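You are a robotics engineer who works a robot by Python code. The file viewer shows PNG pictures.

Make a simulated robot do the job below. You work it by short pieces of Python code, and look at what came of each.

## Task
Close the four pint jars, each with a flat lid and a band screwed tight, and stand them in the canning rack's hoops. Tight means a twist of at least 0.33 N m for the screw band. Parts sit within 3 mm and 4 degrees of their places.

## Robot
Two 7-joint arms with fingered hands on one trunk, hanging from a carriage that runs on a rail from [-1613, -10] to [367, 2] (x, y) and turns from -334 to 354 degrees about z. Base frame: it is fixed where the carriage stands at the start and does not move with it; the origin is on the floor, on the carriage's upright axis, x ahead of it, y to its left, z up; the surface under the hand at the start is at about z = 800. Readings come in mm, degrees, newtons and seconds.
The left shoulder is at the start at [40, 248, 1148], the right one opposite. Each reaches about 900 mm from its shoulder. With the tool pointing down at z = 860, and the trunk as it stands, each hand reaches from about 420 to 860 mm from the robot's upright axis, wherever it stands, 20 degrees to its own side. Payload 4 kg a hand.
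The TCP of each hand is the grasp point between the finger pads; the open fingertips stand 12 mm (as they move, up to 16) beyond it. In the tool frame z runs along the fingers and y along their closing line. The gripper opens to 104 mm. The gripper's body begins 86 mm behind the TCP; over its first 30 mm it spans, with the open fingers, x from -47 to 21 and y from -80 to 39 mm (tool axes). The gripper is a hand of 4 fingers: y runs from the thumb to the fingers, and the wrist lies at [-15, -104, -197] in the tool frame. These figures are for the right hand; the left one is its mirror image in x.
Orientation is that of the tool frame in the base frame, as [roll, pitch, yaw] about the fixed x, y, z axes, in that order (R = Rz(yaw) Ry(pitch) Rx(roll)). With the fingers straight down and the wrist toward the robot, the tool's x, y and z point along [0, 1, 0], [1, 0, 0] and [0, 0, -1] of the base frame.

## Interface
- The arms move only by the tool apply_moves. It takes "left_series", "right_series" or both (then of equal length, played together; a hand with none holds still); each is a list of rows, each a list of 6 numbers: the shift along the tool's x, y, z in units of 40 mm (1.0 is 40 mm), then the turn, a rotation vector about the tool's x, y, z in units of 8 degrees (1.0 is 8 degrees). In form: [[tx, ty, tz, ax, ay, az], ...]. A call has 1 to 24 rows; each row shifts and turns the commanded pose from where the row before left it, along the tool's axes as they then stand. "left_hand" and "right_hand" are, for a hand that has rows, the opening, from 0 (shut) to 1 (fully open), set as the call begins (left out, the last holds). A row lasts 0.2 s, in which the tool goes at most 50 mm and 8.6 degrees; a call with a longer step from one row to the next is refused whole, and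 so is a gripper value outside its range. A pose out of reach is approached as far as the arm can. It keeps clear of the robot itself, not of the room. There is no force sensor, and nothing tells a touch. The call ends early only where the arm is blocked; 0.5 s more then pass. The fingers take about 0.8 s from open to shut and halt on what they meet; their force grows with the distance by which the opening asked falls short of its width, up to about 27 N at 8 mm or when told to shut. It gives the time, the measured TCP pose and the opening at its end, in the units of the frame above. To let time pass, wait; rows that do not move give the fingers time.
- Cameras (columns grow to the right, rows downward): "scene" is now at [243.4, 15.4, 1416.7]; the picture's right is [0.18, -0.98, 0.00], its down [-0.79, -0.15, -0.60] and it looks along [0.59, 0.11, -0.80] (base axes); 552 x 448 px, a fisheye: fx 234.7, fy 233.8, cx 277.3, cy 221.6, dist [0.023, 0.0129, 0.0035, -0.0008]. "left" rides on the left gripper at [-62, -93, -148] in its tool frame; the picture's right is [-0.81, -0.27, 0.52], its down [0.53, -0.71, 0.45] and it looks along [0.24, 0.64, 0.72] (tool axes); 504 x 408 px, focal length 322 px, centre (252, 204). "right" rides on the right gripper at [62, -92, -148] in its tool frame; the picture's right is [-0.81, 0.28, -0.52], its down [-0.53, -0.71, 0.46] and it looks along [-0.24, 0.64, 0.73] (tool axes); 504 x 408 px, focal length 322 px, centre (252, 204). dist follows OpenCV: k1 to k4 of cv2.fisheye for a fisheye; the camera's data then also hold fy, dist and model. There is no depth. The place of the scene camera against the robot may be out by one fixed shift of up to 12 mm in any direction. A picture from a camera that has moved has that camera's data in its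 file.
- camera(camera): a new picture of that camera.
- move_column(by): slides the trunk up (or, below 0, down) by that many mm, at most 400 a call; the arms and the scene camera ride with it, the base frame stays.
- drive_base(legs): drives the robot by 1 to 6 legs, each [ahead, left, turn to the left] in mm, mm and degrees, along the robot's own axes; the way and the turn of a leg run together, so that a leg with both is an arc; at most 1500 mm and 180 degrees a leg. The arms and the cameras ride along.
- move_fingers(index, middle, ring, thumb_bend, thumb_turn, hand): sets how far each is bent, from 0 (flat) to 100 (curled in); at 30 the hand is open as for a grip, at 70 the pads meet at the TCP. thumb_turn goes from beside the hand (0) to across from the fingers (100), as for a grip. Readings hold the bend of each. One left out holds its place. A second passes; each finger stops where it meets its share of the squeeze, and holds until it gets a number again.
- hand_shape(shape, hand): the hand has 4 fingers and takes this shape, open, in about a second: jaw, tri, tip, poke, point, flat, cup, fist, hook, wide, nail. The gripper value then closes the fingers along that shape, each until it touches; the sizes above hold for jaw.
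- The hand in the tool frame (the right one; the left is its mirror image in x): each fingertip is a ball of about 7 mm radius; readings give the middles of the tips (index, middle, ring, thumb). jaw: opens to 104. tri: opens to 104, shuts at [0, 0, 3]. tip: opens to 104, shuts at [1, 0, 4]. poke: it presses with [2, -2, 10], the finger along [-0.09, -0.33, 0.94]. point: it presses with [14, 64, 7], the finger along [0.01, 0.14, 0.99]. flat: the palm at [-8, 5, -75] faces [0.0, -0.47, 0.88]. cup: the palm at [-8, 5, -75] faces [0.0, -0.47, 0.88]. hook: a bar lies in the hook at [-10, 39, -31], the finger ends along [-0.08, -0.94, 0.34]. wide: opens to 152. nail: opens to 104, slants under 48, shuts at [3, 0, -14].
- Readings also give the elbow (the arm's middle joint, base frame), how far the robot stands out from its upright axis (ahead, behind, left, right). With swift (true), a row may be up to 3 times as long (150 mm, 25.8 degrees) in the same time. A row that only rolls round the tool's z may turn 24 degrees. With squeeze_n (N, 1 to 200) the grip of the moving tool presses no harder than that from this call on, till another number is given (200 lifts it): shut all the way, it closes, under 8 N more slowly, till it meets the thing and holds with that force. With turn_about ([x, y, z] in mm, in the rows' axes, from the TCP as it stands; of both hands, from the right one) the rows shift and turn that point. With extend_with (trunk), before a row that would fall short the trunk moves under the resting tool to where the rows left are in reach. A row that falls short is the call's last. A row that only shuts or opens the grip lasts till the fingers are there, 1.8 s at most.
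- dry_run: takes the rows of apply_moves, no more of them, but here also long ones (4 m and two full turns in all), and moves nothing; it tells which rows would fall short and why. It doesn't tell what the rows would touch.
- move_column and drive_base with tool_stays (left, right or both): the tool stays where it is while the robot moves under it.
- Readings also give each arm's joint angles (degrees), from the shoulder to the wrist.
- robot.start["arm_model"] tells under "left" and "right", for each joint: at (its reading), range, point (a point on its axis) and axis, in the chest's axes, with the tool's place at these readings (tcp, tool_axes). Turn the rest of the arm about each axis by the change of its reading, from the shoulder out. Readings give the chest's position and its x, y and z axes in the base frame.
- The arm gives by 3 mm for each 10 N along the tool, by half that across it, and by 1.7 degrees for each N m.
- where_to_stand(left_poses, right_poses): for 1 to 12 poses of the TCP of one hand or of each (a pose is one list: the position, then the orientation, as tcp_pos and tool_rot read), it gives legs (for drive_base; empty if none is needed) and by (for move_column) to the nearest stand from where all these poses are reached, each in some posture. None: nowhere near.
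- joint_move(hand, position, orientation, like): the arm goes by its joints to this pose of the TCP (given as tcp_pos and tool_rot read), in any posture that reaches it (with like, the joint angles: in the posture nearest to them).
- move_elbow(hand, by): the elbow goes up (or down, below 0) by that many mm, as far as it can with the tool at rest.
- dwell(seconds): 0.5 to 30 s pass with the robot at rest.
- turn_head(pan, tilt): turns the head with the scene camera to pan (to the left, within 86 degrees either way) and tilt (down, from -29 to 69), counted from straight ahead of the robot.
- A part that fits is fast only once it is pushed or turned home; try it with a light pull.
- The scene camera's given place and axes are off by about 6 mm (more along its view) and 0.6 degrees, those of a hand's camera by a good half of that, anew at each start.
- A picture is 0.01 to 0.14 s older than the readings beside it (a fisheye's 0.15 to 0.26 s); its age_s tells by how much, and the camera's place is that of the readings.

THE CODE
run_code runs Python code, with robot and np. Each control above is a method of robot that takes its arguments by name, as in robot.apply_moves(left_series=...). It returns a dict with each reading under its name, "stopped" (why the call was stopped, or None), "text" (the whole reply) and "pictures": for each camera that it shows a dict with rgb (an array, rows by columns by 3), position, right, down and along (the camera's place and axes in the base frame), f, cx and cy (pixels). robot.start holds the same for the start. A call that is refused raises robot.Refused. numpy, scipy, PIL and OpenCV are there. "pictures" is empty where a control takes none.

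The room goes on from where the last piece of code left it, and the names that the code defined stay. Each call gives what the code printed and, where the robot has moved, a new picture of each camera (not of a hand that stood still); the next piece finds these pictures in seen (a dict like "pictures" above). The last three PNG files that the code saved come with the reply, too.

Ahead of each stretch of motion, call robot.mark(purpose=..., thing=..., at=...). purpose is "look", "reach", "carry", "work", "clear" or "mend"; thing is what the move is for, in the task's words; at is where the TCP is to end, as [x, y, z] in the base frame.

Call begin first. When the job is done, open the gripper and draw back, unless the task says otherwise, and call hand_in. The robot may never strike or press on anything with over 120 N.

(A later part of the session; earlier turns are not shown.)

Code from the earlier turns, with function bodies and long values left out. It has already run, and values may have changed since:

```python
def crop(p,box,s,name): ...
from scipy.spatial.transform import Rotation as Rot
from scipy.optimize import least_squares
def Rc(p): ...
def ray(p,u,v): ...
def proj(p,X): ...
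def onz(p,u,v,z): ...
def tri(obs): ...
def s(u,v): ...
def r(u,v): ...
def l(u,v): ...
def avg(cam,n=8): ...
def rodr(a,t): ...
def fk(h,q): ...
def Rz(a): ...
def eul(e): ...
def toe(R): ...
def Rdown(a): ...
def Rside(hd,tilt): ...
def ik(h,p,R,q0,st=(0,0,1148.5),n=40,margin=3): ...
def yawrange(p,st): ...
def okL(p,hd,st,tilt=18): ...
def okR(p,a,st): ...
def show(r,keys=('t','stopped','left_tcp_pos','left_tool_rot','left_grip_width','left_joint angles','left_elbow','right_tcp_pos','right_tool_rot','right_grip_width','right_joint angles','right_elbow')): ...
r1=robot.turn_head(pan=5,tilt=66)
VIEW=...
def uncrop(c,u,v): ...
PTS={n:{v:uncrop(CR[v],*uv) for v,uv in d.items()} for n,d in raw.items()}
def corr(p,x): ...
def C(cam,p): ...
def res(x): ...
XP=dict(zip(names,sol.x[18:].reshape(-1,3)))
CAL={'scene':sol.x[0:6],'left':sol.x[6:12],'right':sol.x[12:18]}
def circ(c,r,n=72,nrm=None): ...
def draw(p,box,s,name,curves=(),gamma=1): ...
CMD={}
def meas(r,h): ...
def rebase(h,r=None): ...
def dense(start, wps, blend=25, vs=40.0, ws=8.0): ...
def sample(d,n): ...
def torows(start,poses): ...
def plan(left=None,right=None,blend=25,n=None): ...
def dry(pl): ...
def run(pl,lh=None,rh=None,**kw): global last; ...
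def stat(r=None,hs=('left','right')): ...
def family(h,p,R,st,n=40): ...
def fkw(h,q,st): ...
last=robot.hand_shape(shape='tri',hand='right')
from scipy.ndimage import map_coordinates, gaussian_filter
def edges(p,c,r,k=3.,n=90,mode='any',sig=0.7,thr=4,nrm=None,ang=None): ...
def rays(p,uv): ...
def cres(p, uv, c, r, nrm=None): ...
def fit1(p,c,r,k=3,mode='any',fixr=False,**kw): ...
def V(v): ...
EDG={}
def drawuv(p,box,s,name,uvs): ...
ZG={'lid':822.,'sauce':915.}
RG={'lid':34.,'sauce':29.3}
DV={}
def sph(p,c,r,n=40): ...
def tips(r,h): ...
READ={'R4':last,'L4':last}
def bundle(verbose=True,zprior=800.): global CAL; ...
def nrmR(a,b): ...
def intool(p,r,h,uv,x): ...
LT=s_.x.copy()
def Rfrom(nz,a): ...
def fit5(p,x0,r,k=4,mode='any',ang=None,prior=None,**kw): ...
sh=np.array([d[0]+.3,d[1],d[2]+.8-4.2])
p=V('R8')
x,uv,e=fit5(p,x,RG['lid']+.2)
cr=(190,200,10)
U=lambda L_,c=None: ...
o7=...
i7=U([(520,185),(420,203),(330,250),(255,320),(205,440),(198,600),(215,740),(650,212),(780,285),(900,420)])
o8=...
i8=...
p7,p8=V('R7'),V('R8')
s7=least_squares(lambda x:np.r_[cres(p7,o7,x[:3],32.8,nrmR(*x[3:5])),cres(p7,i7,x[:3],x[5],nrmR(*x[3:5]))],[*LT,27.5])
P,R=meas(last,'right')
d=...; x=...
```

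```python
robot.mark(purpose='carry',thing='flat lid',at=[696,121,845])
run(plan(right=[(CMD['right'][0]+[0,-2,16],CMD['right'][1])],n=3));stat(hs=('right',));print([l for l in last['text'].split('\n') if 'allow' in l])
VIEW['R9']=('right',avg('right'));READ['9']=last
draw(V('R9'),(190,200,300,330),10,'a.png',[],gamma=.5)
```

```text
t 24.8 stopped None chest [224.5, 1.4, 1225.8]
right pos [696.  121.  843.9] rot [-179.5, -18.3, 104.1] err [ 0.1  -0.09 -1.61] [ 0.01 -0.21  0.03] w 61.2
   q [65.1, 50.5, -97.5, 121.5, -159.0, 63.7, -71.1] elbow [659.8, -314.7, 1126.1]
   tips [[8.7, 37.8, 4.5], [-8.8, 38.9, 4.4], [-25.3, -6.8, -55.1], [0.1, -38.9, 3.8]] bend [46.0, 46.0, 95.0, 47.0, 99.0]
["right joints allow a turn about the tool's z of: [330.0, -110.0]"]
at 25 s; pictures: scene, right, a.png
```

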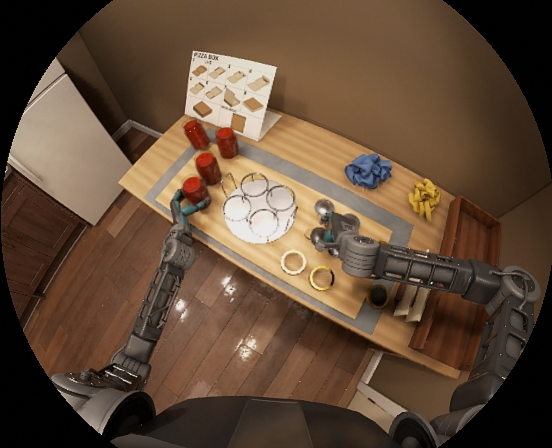

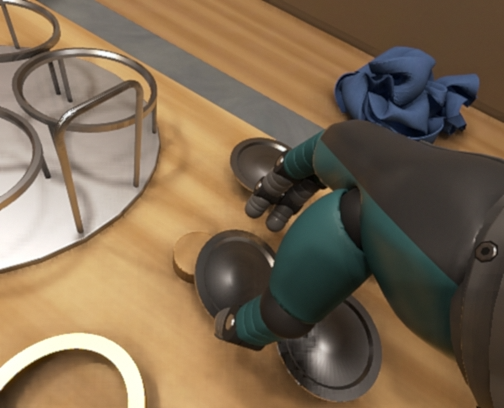

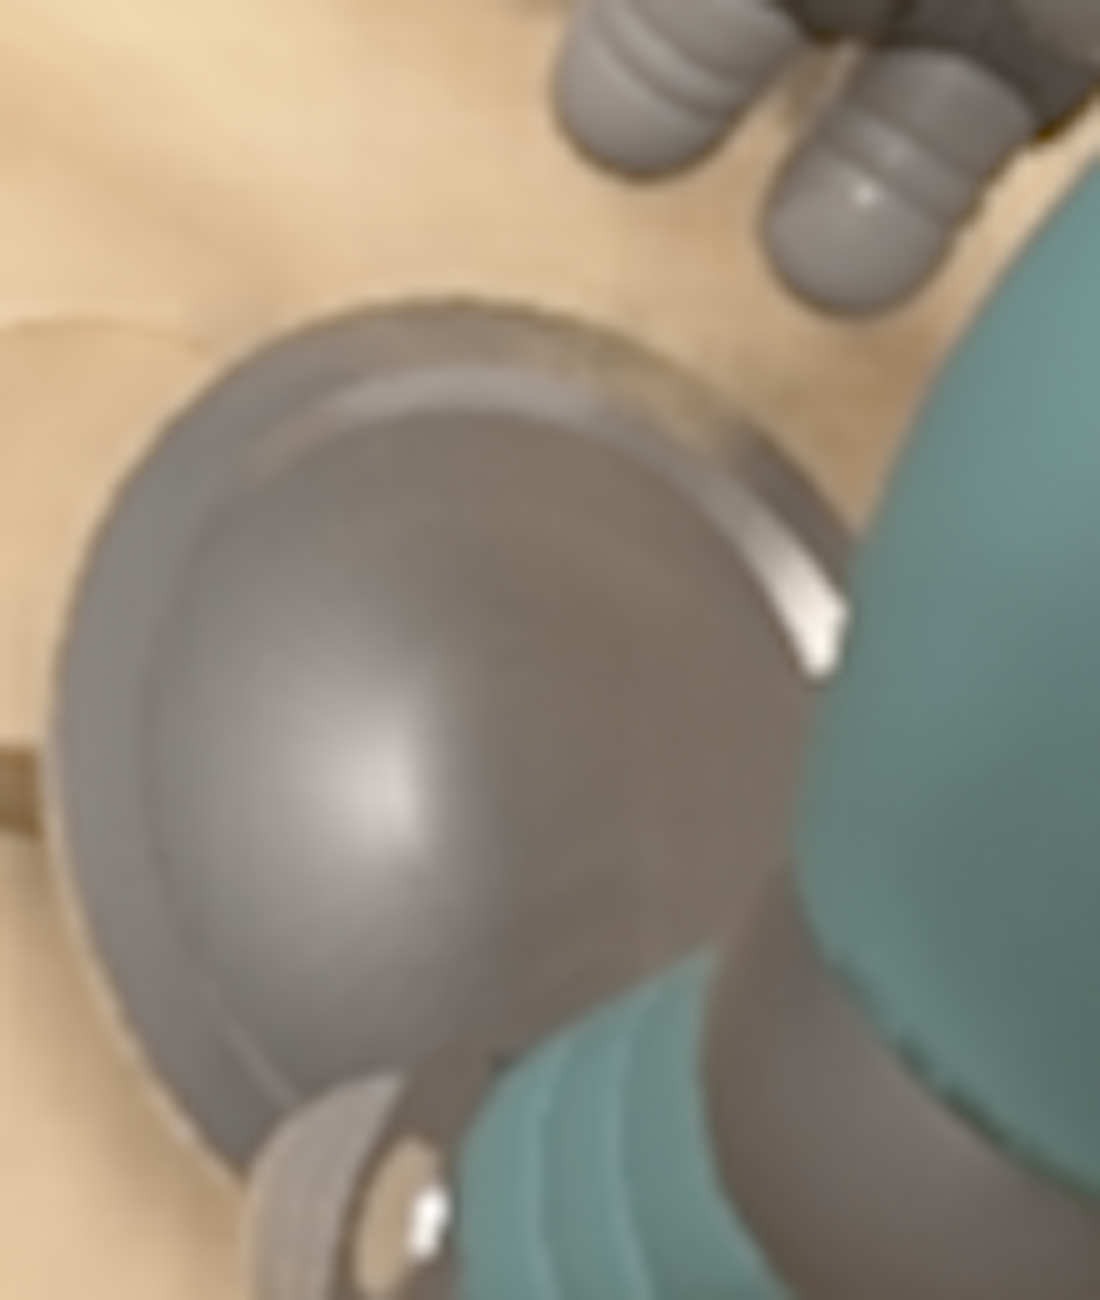

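```python
def tube(p,c,r,a=2.2,k=4,n=90,sig=.6):
    img=np.asarray(p['rgb'],float);ch=[gaussian_filter(img[...,i],sig) for i in range(3)]
    P=circ(c,r,n);uv=proj(p,P);tg=np.roll(uv,-1,0)-np.roll(uv,1,0);tg/=np.linalg.norm(tg,axis=1)[:,None];nr=np.stack([tg[:,1],-tg[:,0]],1)
    out=[];ws=[]
    for X,q0,b,t_ in zip(P,uv,nr,tg):
        d=X-p['position'];d/=np.linalg.norm(d);T_=np.array([-(X-c)[1],(X-c)[0],0]);e=np.cross(d,T_);e/=np.linalg.norm(e)
        ap=abs((proj(p,X+a*e)[0]-q0)@b)
        ts=np.arange(-k-ap-2,k+ap+2.01,.125);q=q0+ts[:,None]*b
        if q.min()<1 or q[:,0].max()>img.shape[1]-2 or q[:,1].max()>img.shape[0]-2: continue
        pr=np.array([map_coordinates(x,[q[:,1],q[:,0]],order=3,prefilter=False) for x in ch])
        m=np.sqrt((np.gradient(pr,.125,axis=1)**2).mean(0))
        pk=[j for j in range(1,len(m)-1) if m[j]>=m[j-1] and m[j]>m[j+1] and m[j]>5]
        best=None
        for i in pk:
            for j in pk:
                w=ts[j]-ts[i];cc=(ts[i]+ts[j])/2
                if abs(w-2*ap)<max(.8,.15*2*ap) and abs(cc)<=k:
                    sc=min(m[i],m[j])
                    if best is None or sc>best[0]:best=(sc,cc,w/(2*ap)*a)
        if best:out.append(q0+best[1]*b);ws.append(best[2])
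    return np.array(out).reshape(-1,2),np.array(ws)
def fitT(p,c,r,k=5,a=2.2):
    c=np.array(c,float)
    for kk in (k,2,1):
        uv,ws=tube(p,c,r,a,kk)
        if len(uv)<12:return c,r,uv,9,0
        s_=least_squares(lambda x:np.r_[cres(p,uv,[x[0],x[1],c[2]],x[2]),.3*(x[2]-r)],[c[0],c[1],r],loss='cauchy',f_scale=.4);c[:2]=s_.x[:2];r=s_.x[2]
    ok=np.abs(s_.fun[:-1])<.7
    return c,r,uv[ok],np.sqrt(np.mean(s_.fun[:-1][ok]**2)),np.median(ws)
HE={}
for n,vs in {'hFR':'R1 R3 R4 R6 R7 R9 L0','hNR':'R1 R3 R4 R6 R7 R9 L0','hFL':'R1 R3 R7 R9 L0 L1','hNL':'L0 L1'}.items():
    for v in vs.split():
        c,r_,uv,e,w=fitT(V(v),[*XP[n][:2],859],44.5);print(n,v,c,round(r_,2),len(uv),round(e,2),round(w,2));HE[n,v]=uv
drawuv(V('R3'),(0,0,200,350),4,'a.png',[u for (n,v),u in HE.items() if v=='R3'])
drawuv(V('R7'),(0,0,200,250),5,'b.png',[u for (n,v),u in HE.items() if v=='R7'])
drawuv(V('L0'),(270,160,440,320),6,'c.png',[u for (n,v),u in HE.items() if v=='L0'])
```

```text
hFR R1 [735.84 286.61 859.  ] 44.31 25 0.19 2.44
hFR R3 [734.35 286.31 859.  ] 43.48 43 0.21 2.37
hFR R4 [731.22 284.66 859.  ] 43.29 22 0.17 2.31
hFR R6 [733.66 283.96 859.  ] 43.07 21 0.11 2.36
hFR R7 [733.04 286.62 859.  ] 43.45 37 0.2 2.22
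hFR R9 [734.64 284.07 859.  ] 43.06 41 0.24 2.22
hFR L0 [732.33 286.08 859.  ] 43.13 77 0.23 2.61
hNR R1 [633.51 283.75 859.  ] 44.5 6 9 0
hNR R3 [635.39 285.92 859.  ] 44.87 15 0.28 2.23
hNR R4 [635.08 284.09 859.  ] 44.17 19 0.24 2.44
hNR R6 [637.57 279.51 859.  ] 39.97 19 0.34 2.31
hNR R7 [633.51 283.75 859.  ] 44.5 7 9 0
hNR R9 [633.51 283.75 859.  ] 44.5 5 9 0
hNR L0 [635.86 285.3  859.  ] 42.35 69 0.1 2.15
hFL R1 [733.68 383.64 859.  ] 45.02 48 0.14 1.89
hFL R3 [730.07 382.83 859.  ] 44.5 8 9 0
hFL R7 [730.07 382.83 859.  ] 44.5 10 9 0
hFL R9 [730.07 382.83 859.  ] 44.5 8 9 0
hFL L0 [731.71 383.04 859.  ] 43.21 75 0.11 2.61
hFL L1 [731.38 382.95 859.  ] 44.57 28 0.19 2.39
hNL L0 [635.24 382.56 859.  ] 42.46 74 0.11 2.23
hNL L1 [633.45 380.71 859.  ] 44.5 7 9 0
at 25 s; pictures: a.png, b.png, c.png
```

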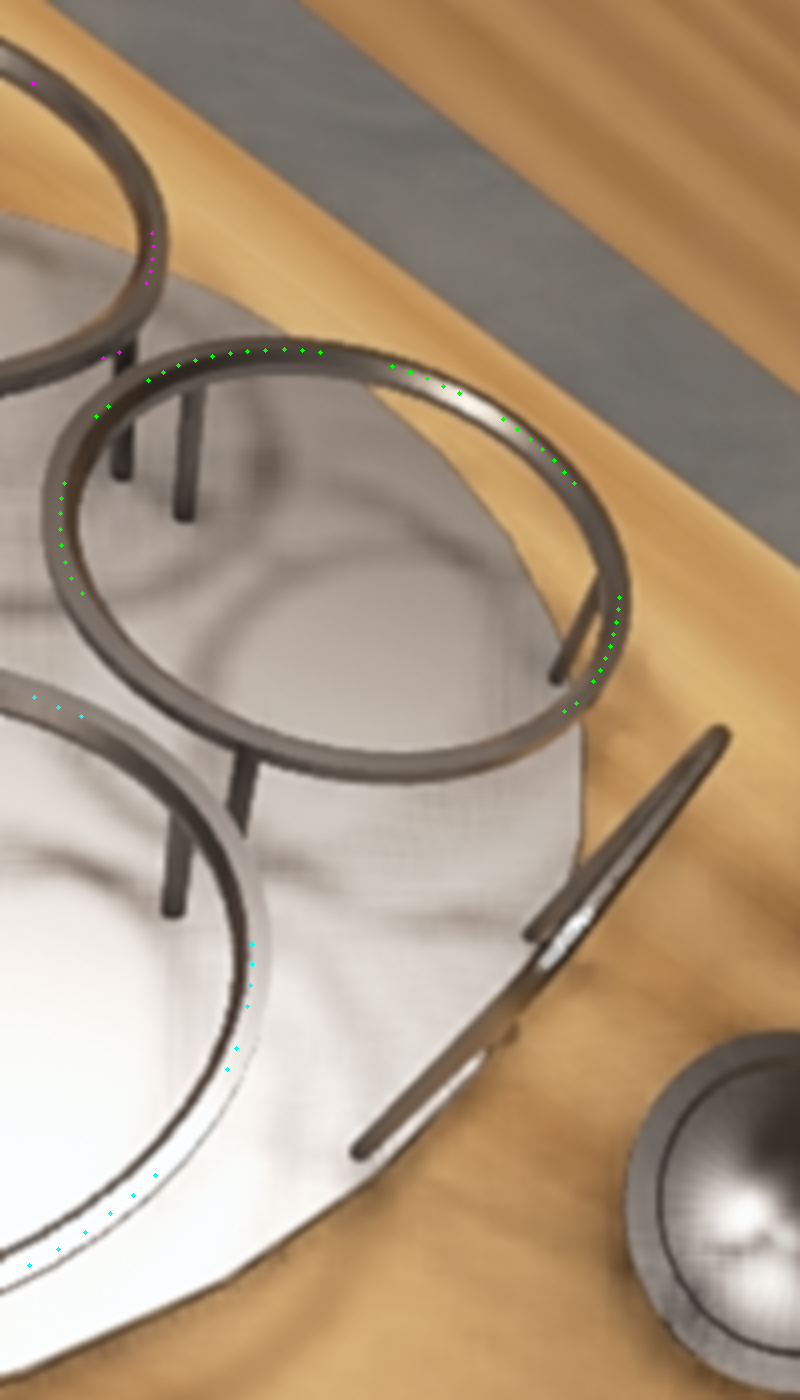

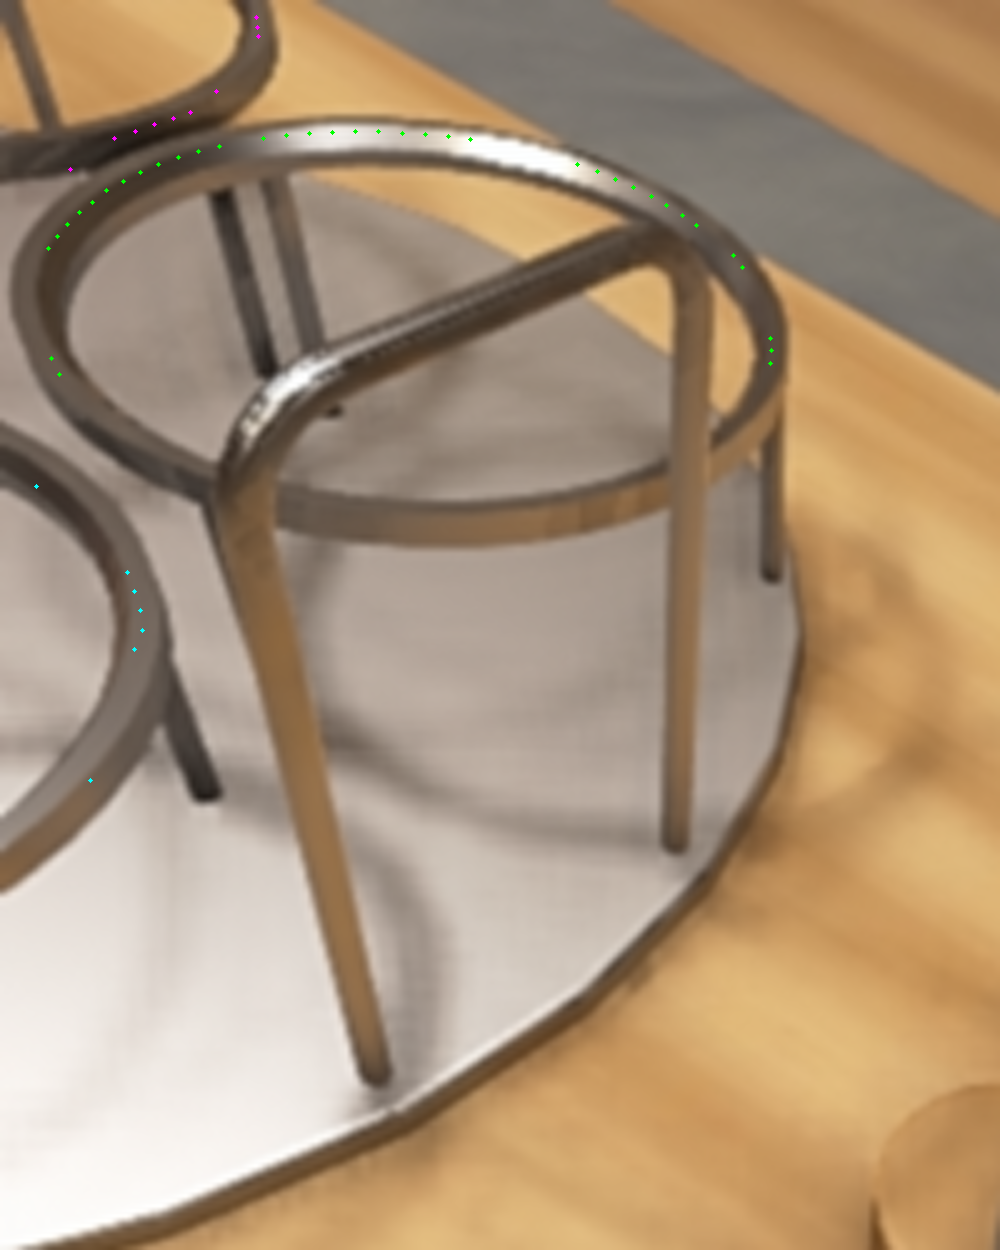

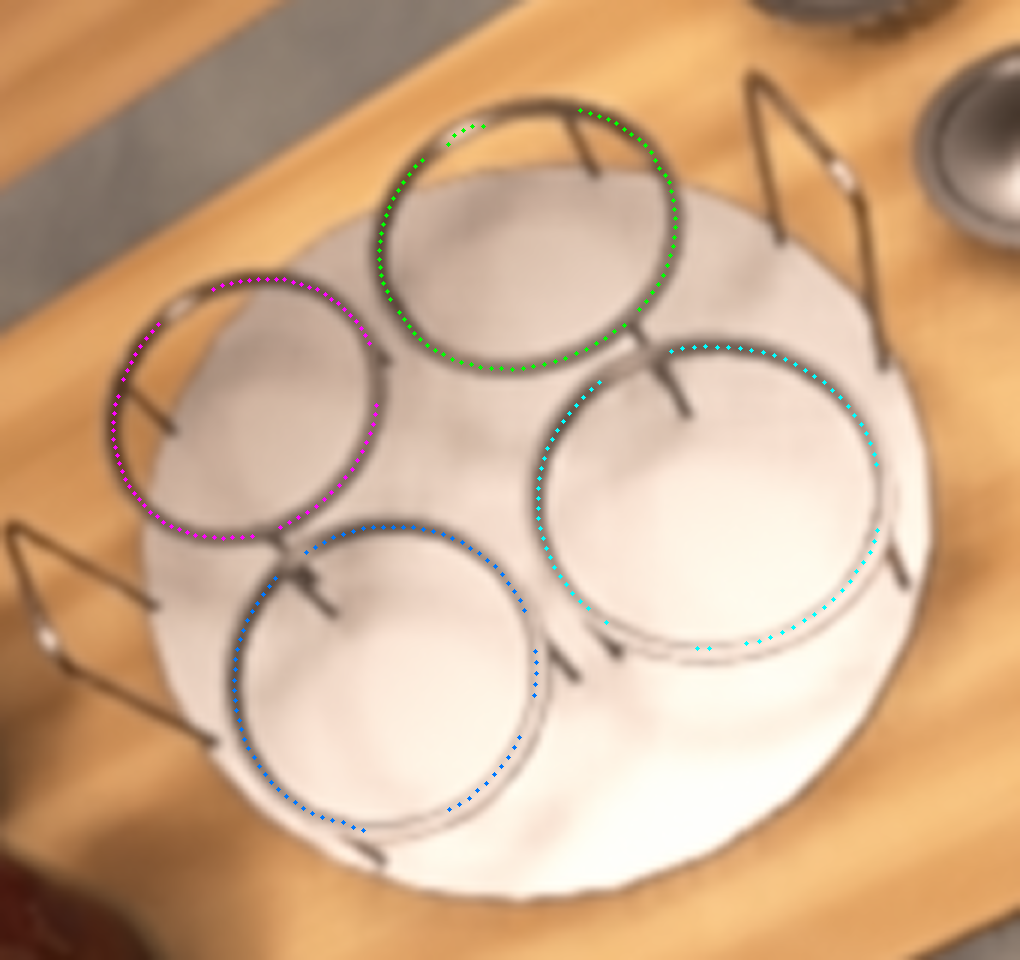

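```python
draw(V('R4'),(0,60,280,330),4,'a.png',[],gamma=.8)
draw(V('R9'),(0,0,260,330),4,'b.png',[],gamma=.8)
draw(V('R3'),(145,245,250,360),10,'c.png',[],gamma=.8)
```

```text
at 25 s; pictures: a.png, b.png, c.png
```

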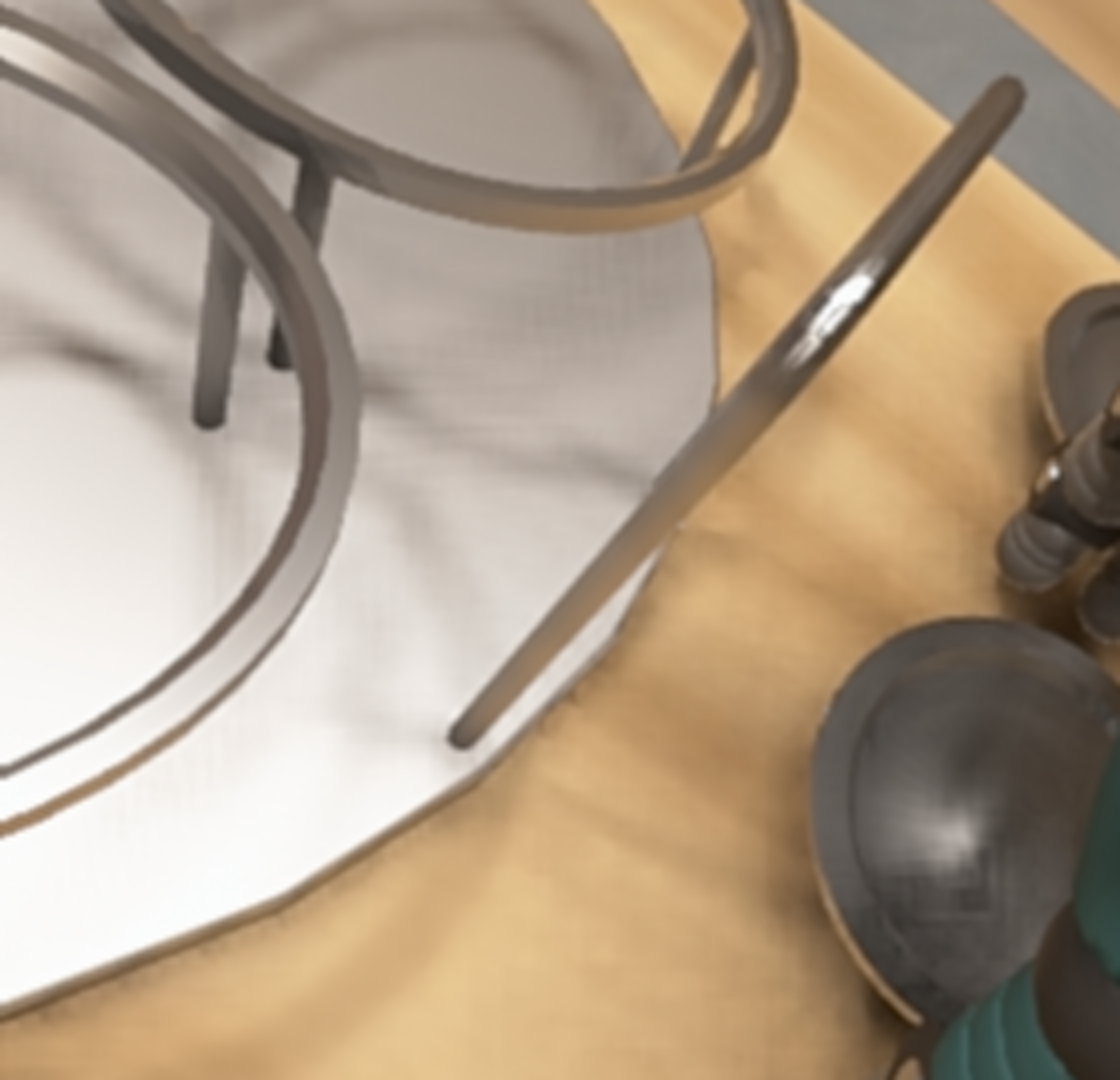

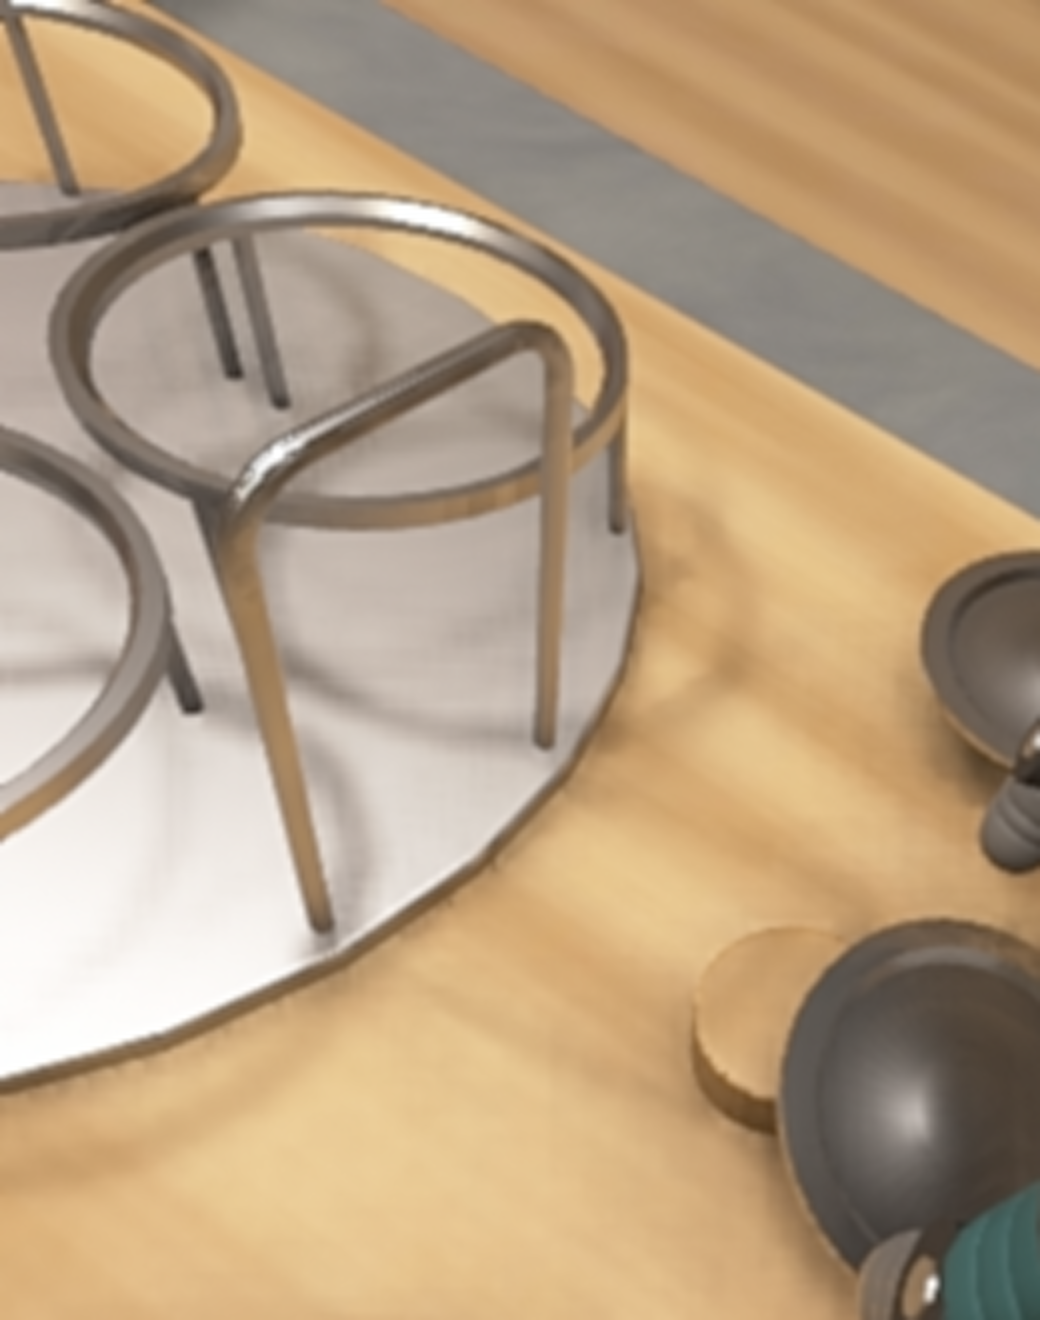

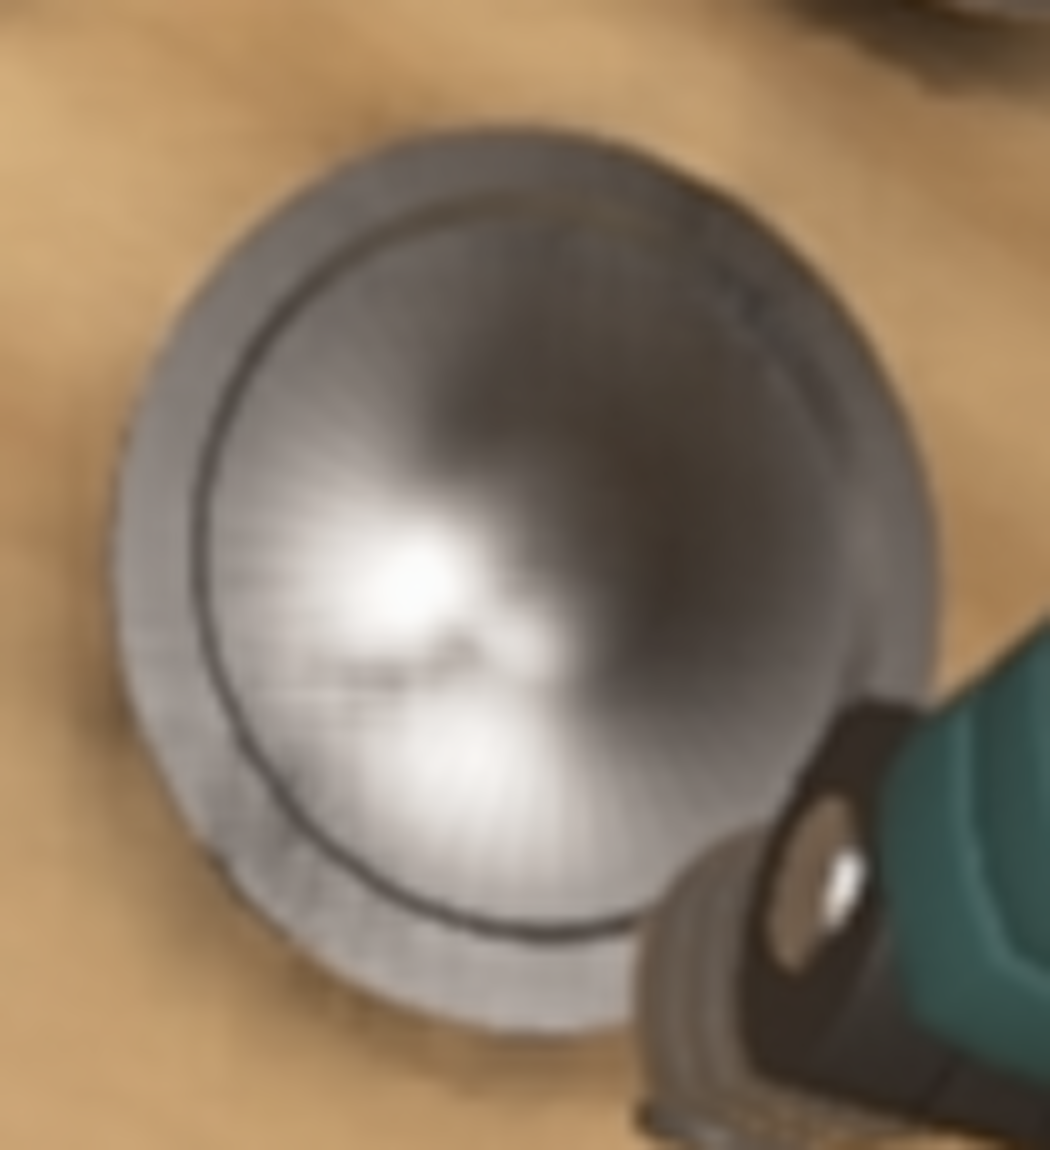

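```python
CC={'R3':(0,0,4),'R7':(0,0,5),'R4':(0,60,4),'R9':(0,0,4),'L0':(270,160,6),'R1':(0,80,4),'L1':(270,140,6)}
new={'fN':dict(R3=(358,1152),R7=(374,1076),R4=(461,738),R9=(322,922),L0=(884,366)),
'fF':dict(R3=(532,934),R7=(675,844),R9=(543,740),L0=(781,240),R1=(319,1210)),
'pFRo':dict(R3=(557,678),R7=(772,575),R9=(617,526),L0=(597,175),R1=(412,1028)),
'pNRi':dict(R3=(174,909),R4=(209,418),R7=(206,792),R9=(192,706),L0=(689,414)),
'pFRi':dict(R3=(184,513),R9=(281,402),R1=(249,902)),
'pFLi':dict(R3=(122,473),R9=(234,372),R1=(229,872)),
'pFLo':dict(R9=(69,189),R1=(173,686),L0=(174,432),L1=(1218,406))}
for n,d in new.items():
    PTS[n]={v:uncrop(CC[v],*q) for v,q in d.items()};XP[n],e=tri([(V(v),*uv) for v,uv in PTS[n].items()]);print(n,XP[n],e)
for n in ('hFL','hFR'): PTS[n].pop('R1')
PTS.pop('J4')
bundle(True,808)
for n in new:print(n,XP[n])
print({k:DV[k] for k in ('R0','R3','R4','R7','R9')})
for (n,v),uv in EDG.items():
    if n[:3]=='lid' and v[0]!='S':
        p=corr(VIEW[v][1],CAL[VIEW[v][0]]+DV[v]);s_=least_squares(lambda x:cres(p,uv,[x[0],x[1],ZG['lid']],x[2]),[*XP[n][:2],33]);print(n,v,s_.x)
```

```text
fN [661.17 224.28 817.04] [0.7, 1.3, 0.7, 1.8, 0.2]
fF [711.33 224.84 817.38] [0.4, 1.6, 0.9, 0.4, 0.9]
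pFRo [765.63 255.66 815.03] [0.4, 1.4, 1.3, 0.7, 0.4]
pNRi [678.96 274.24 815.06] [0.8, 1.0, 1.4, 1.6, 0.7]
pFRi [746.25 328.9  814.42] [0.7, 0.8, 0.5]
pFLi [746.22 342.35 814.12] [0.6, 0.8, 0.3]
pFLo [764.85 415.1  814.53] [0.4, 0.5, 0.6, 0.2]
[[ 2.87  1.34 -7.07 -0.25 -0.09 -0.49]
 [ 3.09  1.31  0.37  0.17 -0.02  0.13]
 [ 0.69 -0.28 -6.28  0.17  0.28 -0.1 ]]
sd [[2.03 2.11 1.11 0.17 0.15 0.1 ]
 [0.59 0.52 1.09 0.08 0.09 0.09]
 [0.57 0.55 0.86 0.1  0.09 0.09]]
z {'lid': 827.81, 'sauce': 918.4} [0.96 0.76]
r {'lid': 32.72, 'sauce': 28.79} {('lid', 'left'): 0.25, ('lid', 'right'): 0.58, ('lid', 'scene'): 0.04, ('sauce', 'left'): -0.05, ('sauce', 'right'): -0.05, ('sauce', 'scene'): -0.44}
lidNL [691.81 155.38 827.81] [0.78 0.47]
lidFL [786.27 156.71 827.81] [0.93 0.48]
lidNR [692.7   60.85 827.81] [0.84 0.56]
lidFR [787.34  61.88 827.81] [0.97 0.58]
J1 [609.38 524.49 918.4 ] [0.65 0.66]
J2 [703.55 553.15 918.4 ] [0.75 0.68]
J3 [831.08 570.62 918.4 ] [0.94 0.74]
worst [(1.22, ('pNRi', 'R4')), (1.21, ('fN', 'R9')), (1.15, ('tbNL', 'z')), (1.11, 'R9'), (0.99, 'R7'), (0.96, ('pNRi', 'R3'))]
fN [661.49 224.42 816.9 ]
fF [711.53 225.18 816.99]
pFRo [766.03 255.87 814.62]
pNRi [679.24 273.96 815.52]
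pFRi [746.09 329.29 814.24]
pFLi [745.87 342.55 814.16]
pFLo [764.39 415.44 814.96]
{'R0': array([ 0.05,  0.02, -0.09, -0.03, -0.01,  0.03]), 'R3': array([ 0.05,  0.24,  0.23, -0.04,  0.03,  0.1 ]), 'R4': array([-0.02, -0.62, -0.01,  0.06,  0.02, -0.08]), 'R7': array([ 0.2 ,  0.01,  0.26, -0.01, -0.17, -0.05]), 'R9': array([-0.53,  0.2 , -0.35,  0.03,  0.15,  0.01])}
lidNL R0 [691.97 155.47  33.54]
lidNL L0 [691.7  155.89  33.35]
lidNL R3 [692.2  155.22  33.33]
lidFL R0 [786.28 156.49  33.48]
lidFL L0 [786.56 156.44  33.18]
lidFL R3 [785.77 156.71  33.34]
lidNR R0 [692.88  60.84  33.54]
lidNR R3 [692.97  61.11  33.65]
lidFR R0 [787.31  61.98  33.3 ]
lidFR L0 [787.54  61.66  32.92]
lidNL R4 [691.72 155.89  32.61]
lidFL R4 [787.49 157.23  32.62]
lidNR R7 [692.72  60.74  32.92]
at 25 s; pictures: none, as the robot has not moved
```

```python
p9=V('R9');cr=(190,200,10)
o9=U([(460,298),(360,312),(260,357),(170,430),(100,530),(62,650),(55,780),(75,900),(120,1015),(180,1115),(240,1172),(580,315),(690,370),(790,452),(850,535)])
i9=U([(480,365),(380,380),(290,425),(175,560),(148,700),(155,830),(200,980),(600,392),(720,472),(845,605)])
s9=least_squares(lambda x:np.r_[cres(p9,o9,x[:3],32.8,nrmR(*x[3:5])),cres(p9,i9,x[:3],27.8,nrmR(*x[3:5]))],s7.x[:5]);print(s9.x,np.sqrt(np.mean(s9.fun**2)))
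print(fit5(p9,s9.x,32.8,2)[0::2])
for nm,pp,o_,i_ in (('7',V('R7'),o7,i7),('8',V('R8'),o8,i8)):
    s_=least_squares(lambda x:np.r_[cres(pp,o_,x[:3],32.8,nrmR(*x[3:5])),cres(pp,i_,x[:3],27.8,nrmR(*x[3:5]))],s7.x[:5]);print(nm,s_.x)
```

```text
[696.77 120.91 823.34  17.69   3.91] 0.4373564419461043
(array([696.77, 121.33, 823.37,  17.62,   3.98]), np.float64(0.23960821332676172))
7 [696.7  123.23 823.4   18.67   3.4 ]
8 [695.69 120.96 823.79  18.6   -0.21]
at 25 s; pictures: none, as the robot has not moved
```

```python
x=np.array([696.8,121.2,823.4,17.7,3.9]);nz=nrmR(*x[3:5])[:,2]
Rg=Rfrom(nz,14);pg=x[:3]-Rg@np.array([-2.5,-1.2,2.0]);print(pg)
P,R=meas(last,'right');off=np.array([0.4,0.1,-1.3])
robot.mark(purpose='mend',thing='flat lid',at=[float(v) for v in pg])
run(plan(right=[(CMD['right'][0],Rg),(pg-off+nz*8,Rg,3),(pg-off,Rg,5)],blend=0,n=4),rh=0.73);stat(hs=('right',))
VIEW['R10']=('right',avg('right',4));p=V('R10');x,uv,e=fit5(p,x,32.8,3,prior=.5);P,R=meas(last,'right');print(x,len(uv),e,'tool',R.T@(x[:3]-P),R.T@nrmR(*x[3:5])[:,2])
```

```text
[697.52 123.19 826.09]
t 26.0 stopped None chest [224.5, 1.4, 1225.8]
right pos [699.7 123.1 827. ] rot [179.4, -18.1, 103.9] err [ 2.58  0.01 -0.39] [ 0.01 -0.11 -0.13] w 74.3
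   q [63.1, 49.1, -98.3, 119.3, -162.8, 63.3, -69.3] elbow [660.3, -307.4, 1115.5]
   tips [[8.8, 44.4, 3.9], [-8.8, 45.7, 4.4], [-25.3, -6.8, -55.1], [0.6, -45.6, 3.0]] bend [41.0, 41.0, 95.0, 42.0, 99.0]
[697.7  123.   820.04  17.77   3.11] 48 0.23855887911753806 tool [-1.79 -2.03  6.71] [ 0.   -0.01 -1.  ]
at 26 s; pictures: scene, right
```

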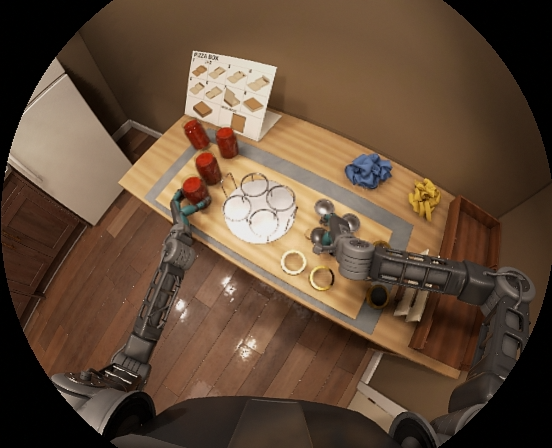

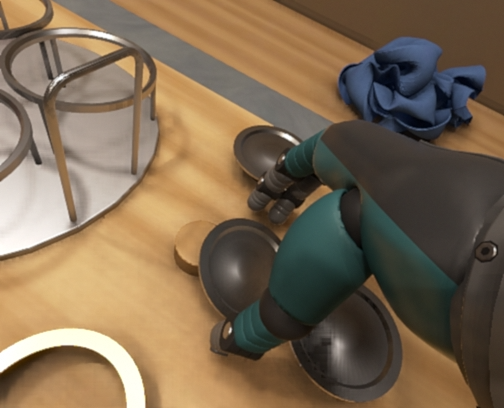

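```python
x=np.array([696.8,121.2,823.4,17.7,3.9]);T=tips(last,'right');print(T)
draw(p,(190,180,310,370),7,'a.png',[circ(x[:3],32.8,72,nrmR(*x[3:5])),circ(x[:3],27.8,72,nrmR(*x[3:5])),sph(p,T[0],7),sph(p,T[1],7),sph(p,T[3],7)],gamma=.5)
print('tool',R.T@(x[:3]-P));print(last['text'])
```

```text
[[740.57 142.93 826.47]
 [745.82 127.15 820.54]
 [702.42  81.39 871.44]
 [655.07 113.76 823.88]]
tool [-2.21 -3.3   3.03]
t: 26.0
left_tcp_pos: [609.7, 523.9, 863.4]
left_tool_rot: [179.5, 72.4, 179.7]
left_grip_width: 76.3
left_shape: jaw
left_bend: [44.0, 43.0, 44.0, 38.0, 99.0]
left_fingertips: [[-6.1, 39.6, 4.2], [11.2, 41.5, 4.2], [26.8, 41.5, 0.2], [0.0, -43.9, 4.0]]
left_joint angles: [-9.9, 22.2, -9.7, 106.6, -38.1, -30.7, 139.7]
left_elbow: [74.0, 334.4, 922.0]
right_tcp_pos: [699.7, 123.1, 827.0]
right_tool_rot: [179.4, -18.1, 103.9]
right_grip_width: 74.3
right_shape: tri
right_bend: [41.0, 41.0, 95.0, 42.0, 99.0]
right_fingertips: [[8.8, 44.4, 3.9], [-8.8, 45.7, 4.4], [-25.3, -6.8, -55.1], [0.6, -45.6, 3.0]]
right_joint angles: [63.1, 49.1, -98.3, 119.3, -162.8, 63.3, -69.3]
right_elbow: [660.3, -307.4, 1115.5]
right joints allow a turn about the tool's z of: [330.0, 0.0]
trunk travel left (down, up): [-428.0, 335.0]
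robot x, y, heading: [225.4, 4.2, 26.8]
stands out: [615.0, 94.0, 437.0, 543.0]
chest position: [224.5, 1.4, 1225.8]
chest axes: [[0.8916, 0.4529, 0.0002], [-0.4529, 0.8916, 0.0001], [-0.0002, -0.0001, 1.0]]
head pan, tilt: [5.0, 66.0]
at 26 s; pictures: a.png
```

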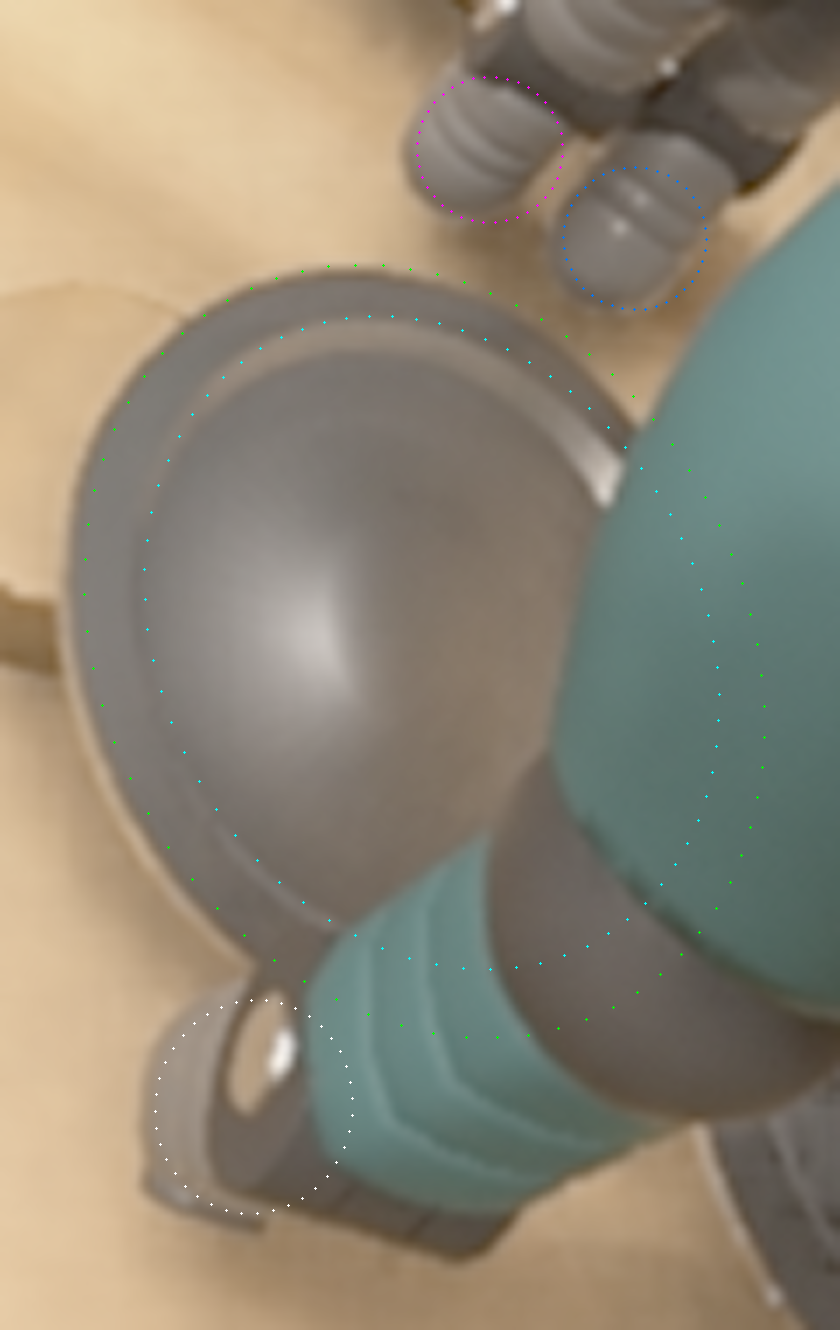

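```python
READ['10']=last
for v,k in [('R4','R4'),('R5','5'),('R6','6'),('R7','7'),('R8','8'),('R9','9'),('R10','10')]:
    P,R=meas(READ[k],'right');q=VIEW[v][1];print(v,R.T@(q['position']-P),np.degrees(R.T@q['along']),np.degrees(R.T@q['right']))
```

```text
R4 [  62.53  -92.49 -145.64] [-14.09  36.86  41.54] [-46.42  15.72 -29.69]
R5 [  63.35  -91.8  -147.26] [-13.98  36.98  41.47] [-46.4   15.76 -29.69]
R6 [  61.16  -91.71 -146.55] [-14.07  36.9   41.51] [-46.46  15.66 -29.65]
R7 [  63.91  -92.64 -147.95] [-13.92  36.84  41.62] [-46.42  15.89 -29.59]
R8 [  61.72  -92.81 -147.41] [-14.07  36.88  41.53] [-46.35  15.81 -29.75]
R9 [  62.43  -91.02 -147.72] [-14.08  36.83  41.56] [-46.43  15.74 -29.66]
R10 [  62.83  -93.18 -145.31] [-13.96  36.86  41.59] [-46.37  15.91 -29.67]
at 26 s; pictures: none, as the robot has not moved
```

```python
READ.update({'R5':READ['5'],'L5':READ['5'],'R6':READ['6'],'R7':READ['7'],'R8':READ['8'],'R9':READ['9'],'R10':READ['10'],'R0':robot.start,'L0':robot.start,'R1':r1,'L1':r1})
MOUNT={}
def upmount():
    for h in ('left','right'):
        ps=[];Rs=[]
        for v,(c,q) in VIEW.items():
            if c==h and v in READ:
                q=q.get('raw',q);P,R=meas(READ[v],h);ps.append(R.T@(q['position']-P));Rs.append(Rc(q)@R)
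        MOUNT[h]=(np.mean(ps,0),Rot.from_matrix(np.array(Rs)).mean().as_matrix());print(h,len(ps),MOUNT[h][0])
upmount()
def fused(h,q,r):
    q=q.get('raw',q);P,R=meas(r,h);t,M=MOUNT[h]
    R2=Rot.from_matrix(np.array([R,Rc(q).T@M])).mean().as_matrix()
    pc=(P+R2@t+q['position'])/2
    o=dict(q);o['raw']=q;o['position']=pc;o['right'],o['down'],o['along']=M@R2.T;o['tool']=(pc-R2@t,R2);return o
def toolcam(h,q):
    o=dict(q);o['position']=MOUNT[h][0];o['right'],o['down'],o['along']=MOUNT[h][1];return C(h,o)
def snap(tag,cams=('right','left'),n=6):
    for c in cams:
        q=avg(c,n);k=c[0].upper()+tag;READ[k]=last
        VIEW[k]=(c,q if c=='scene' else fused(c,q,last))
for v,(c,q) in list(VIEW.items()):
    if c!='scene' and v in READ: VIEW[v]=(c,fused(c,q,READ[v]))
P,R=VIEW['R10'][1]['tool'];print('lid in tool',R.T@(x[:3]-P))
robot.mark(purpose='mend',thing='flat lid',at=[697.5,123,826])
run(plan(right=[(CMD['right'][0]+R@np.array([0.3,-1.7,.7]),CMD['right'][1])],n=1))
run(plan(right=[CMD['right']],n=1),rh=0.56);stat(hs=('right',))
snap('11',('right',));pt=toolcam('right',VIEW['R11'][1]);T=np.array(last['right_fingertips'])
draw(pt,(190,180,310,370),7,'a.png',[circ([-2.5,-1,2],32.8),circ([-2.5,-1,2],27.8),sph(pt,T[0],7),sph(pt,T[1],7),sph(pt,T[3],7)],gamma=.5)
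```

```text
left 4 [ -62.43  -93.91 -147.46]
right 9 [  62.32  -92.22 -146.67]
lid in tool [-2.48 -2.8   2.33]
t 27.7 stopped None chest [224.5, 1.4, 1225.8]
right pos [696.6 122.8 826.2] rot [179.4, -18.1, 103.9] err [ 1.24 -0.37 -0.6 ] [ 0.01 -0.11 -0.13] w 61.0
   q [62.9, 49.2, -98.3, 119.5, -163.1, 63.4, -69.1] elbow [660.0, -308.4, 1118.9]
   tips [[8.3, 37.0, 4.4], [-9.1, 38.0, 3.7], [-25.1, -7.0, -60.0], [0.3, -37.7, 2.7]] bend [47.0, 46.0, 98.0, 47.0, 99.0]
at 28 s; pictures: scene, right, a.png
```

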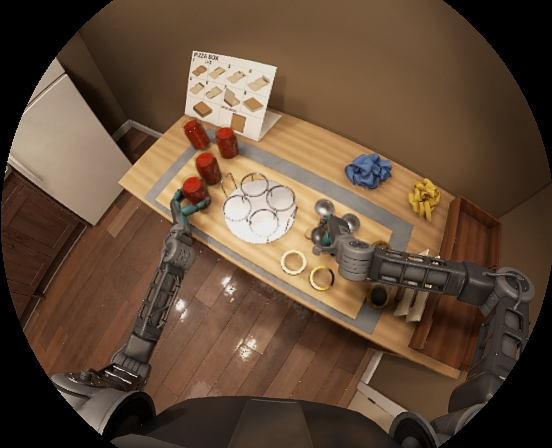

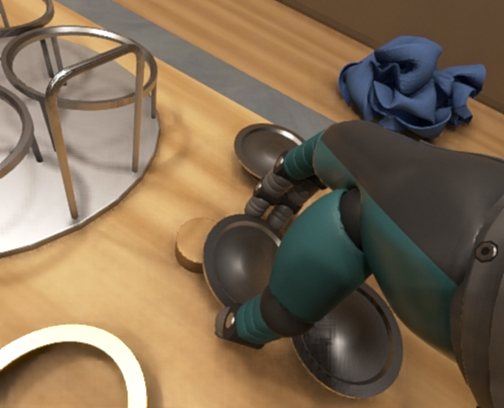

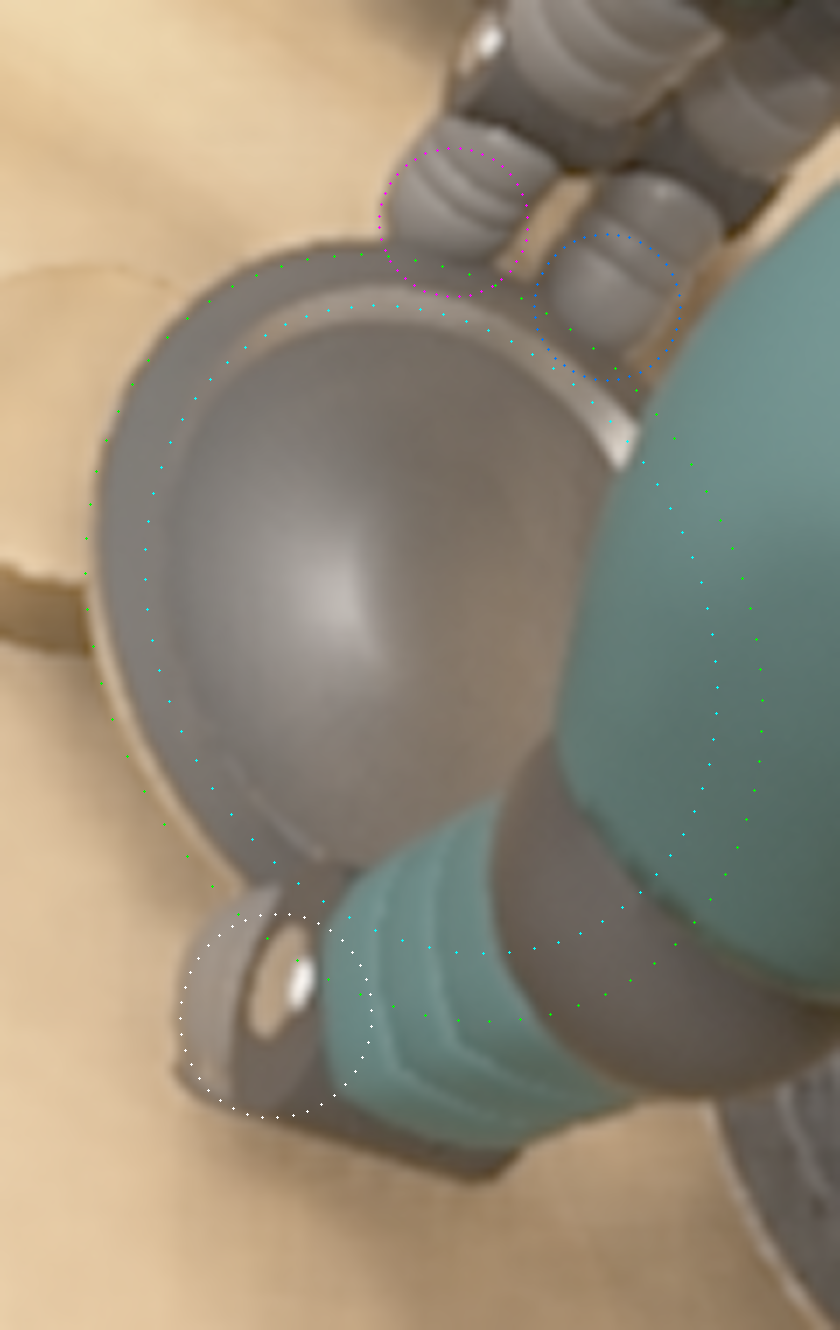

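```python
robot.mark(purpose='carry',thing='flat lid',at=[690,122,865])
run(plan(right=[(CMD['right'][0]+[0,-2,15],CMD['right'][1],3),(CMD['right'][0]+[-5,0,40],Rfrom(nrmR(9,2)[:,2],14))],blend=10));stat(hs=('right',))
snap('12',('right',));pt=toolcam('right',VIEW['R12'][1]);T=np.array(last['right_fingertips'])
draw(pt,(190,180,310,370),7,'a.png',[],gamma=.5)
print(np.abs(VIEW['R12'][1]['rgb']-VIEW['R11'][1]['rgb'])[225:290,210:260].mean())
```

```text
t 28.7 stopped None chest [224.5, 1.5, 1225.8]
right pos [692.3 123.  867. ] rot [179.8, -9.0, 103.8] err [ 1.94 -0.17  0.2 ] [-0.22 -0.02 -0.19] w 57.0
   q [68.9, 45.3, -97.0, 122.3, -153.4, 76.8, -75.5] elbow [672.6, -282.8, 1132.8]
   tips [[8.7, 35.7, 4.4], [-9.1, 35.5, 4.2], [-25.5, -6.5, -55.9], [0.1, -37.5, 3.0]] bend [48.0, 48.0, 95.0, 49.0, 100.0]
47.127811965811965
at 29 s; pictures: scene, right, a.png
```

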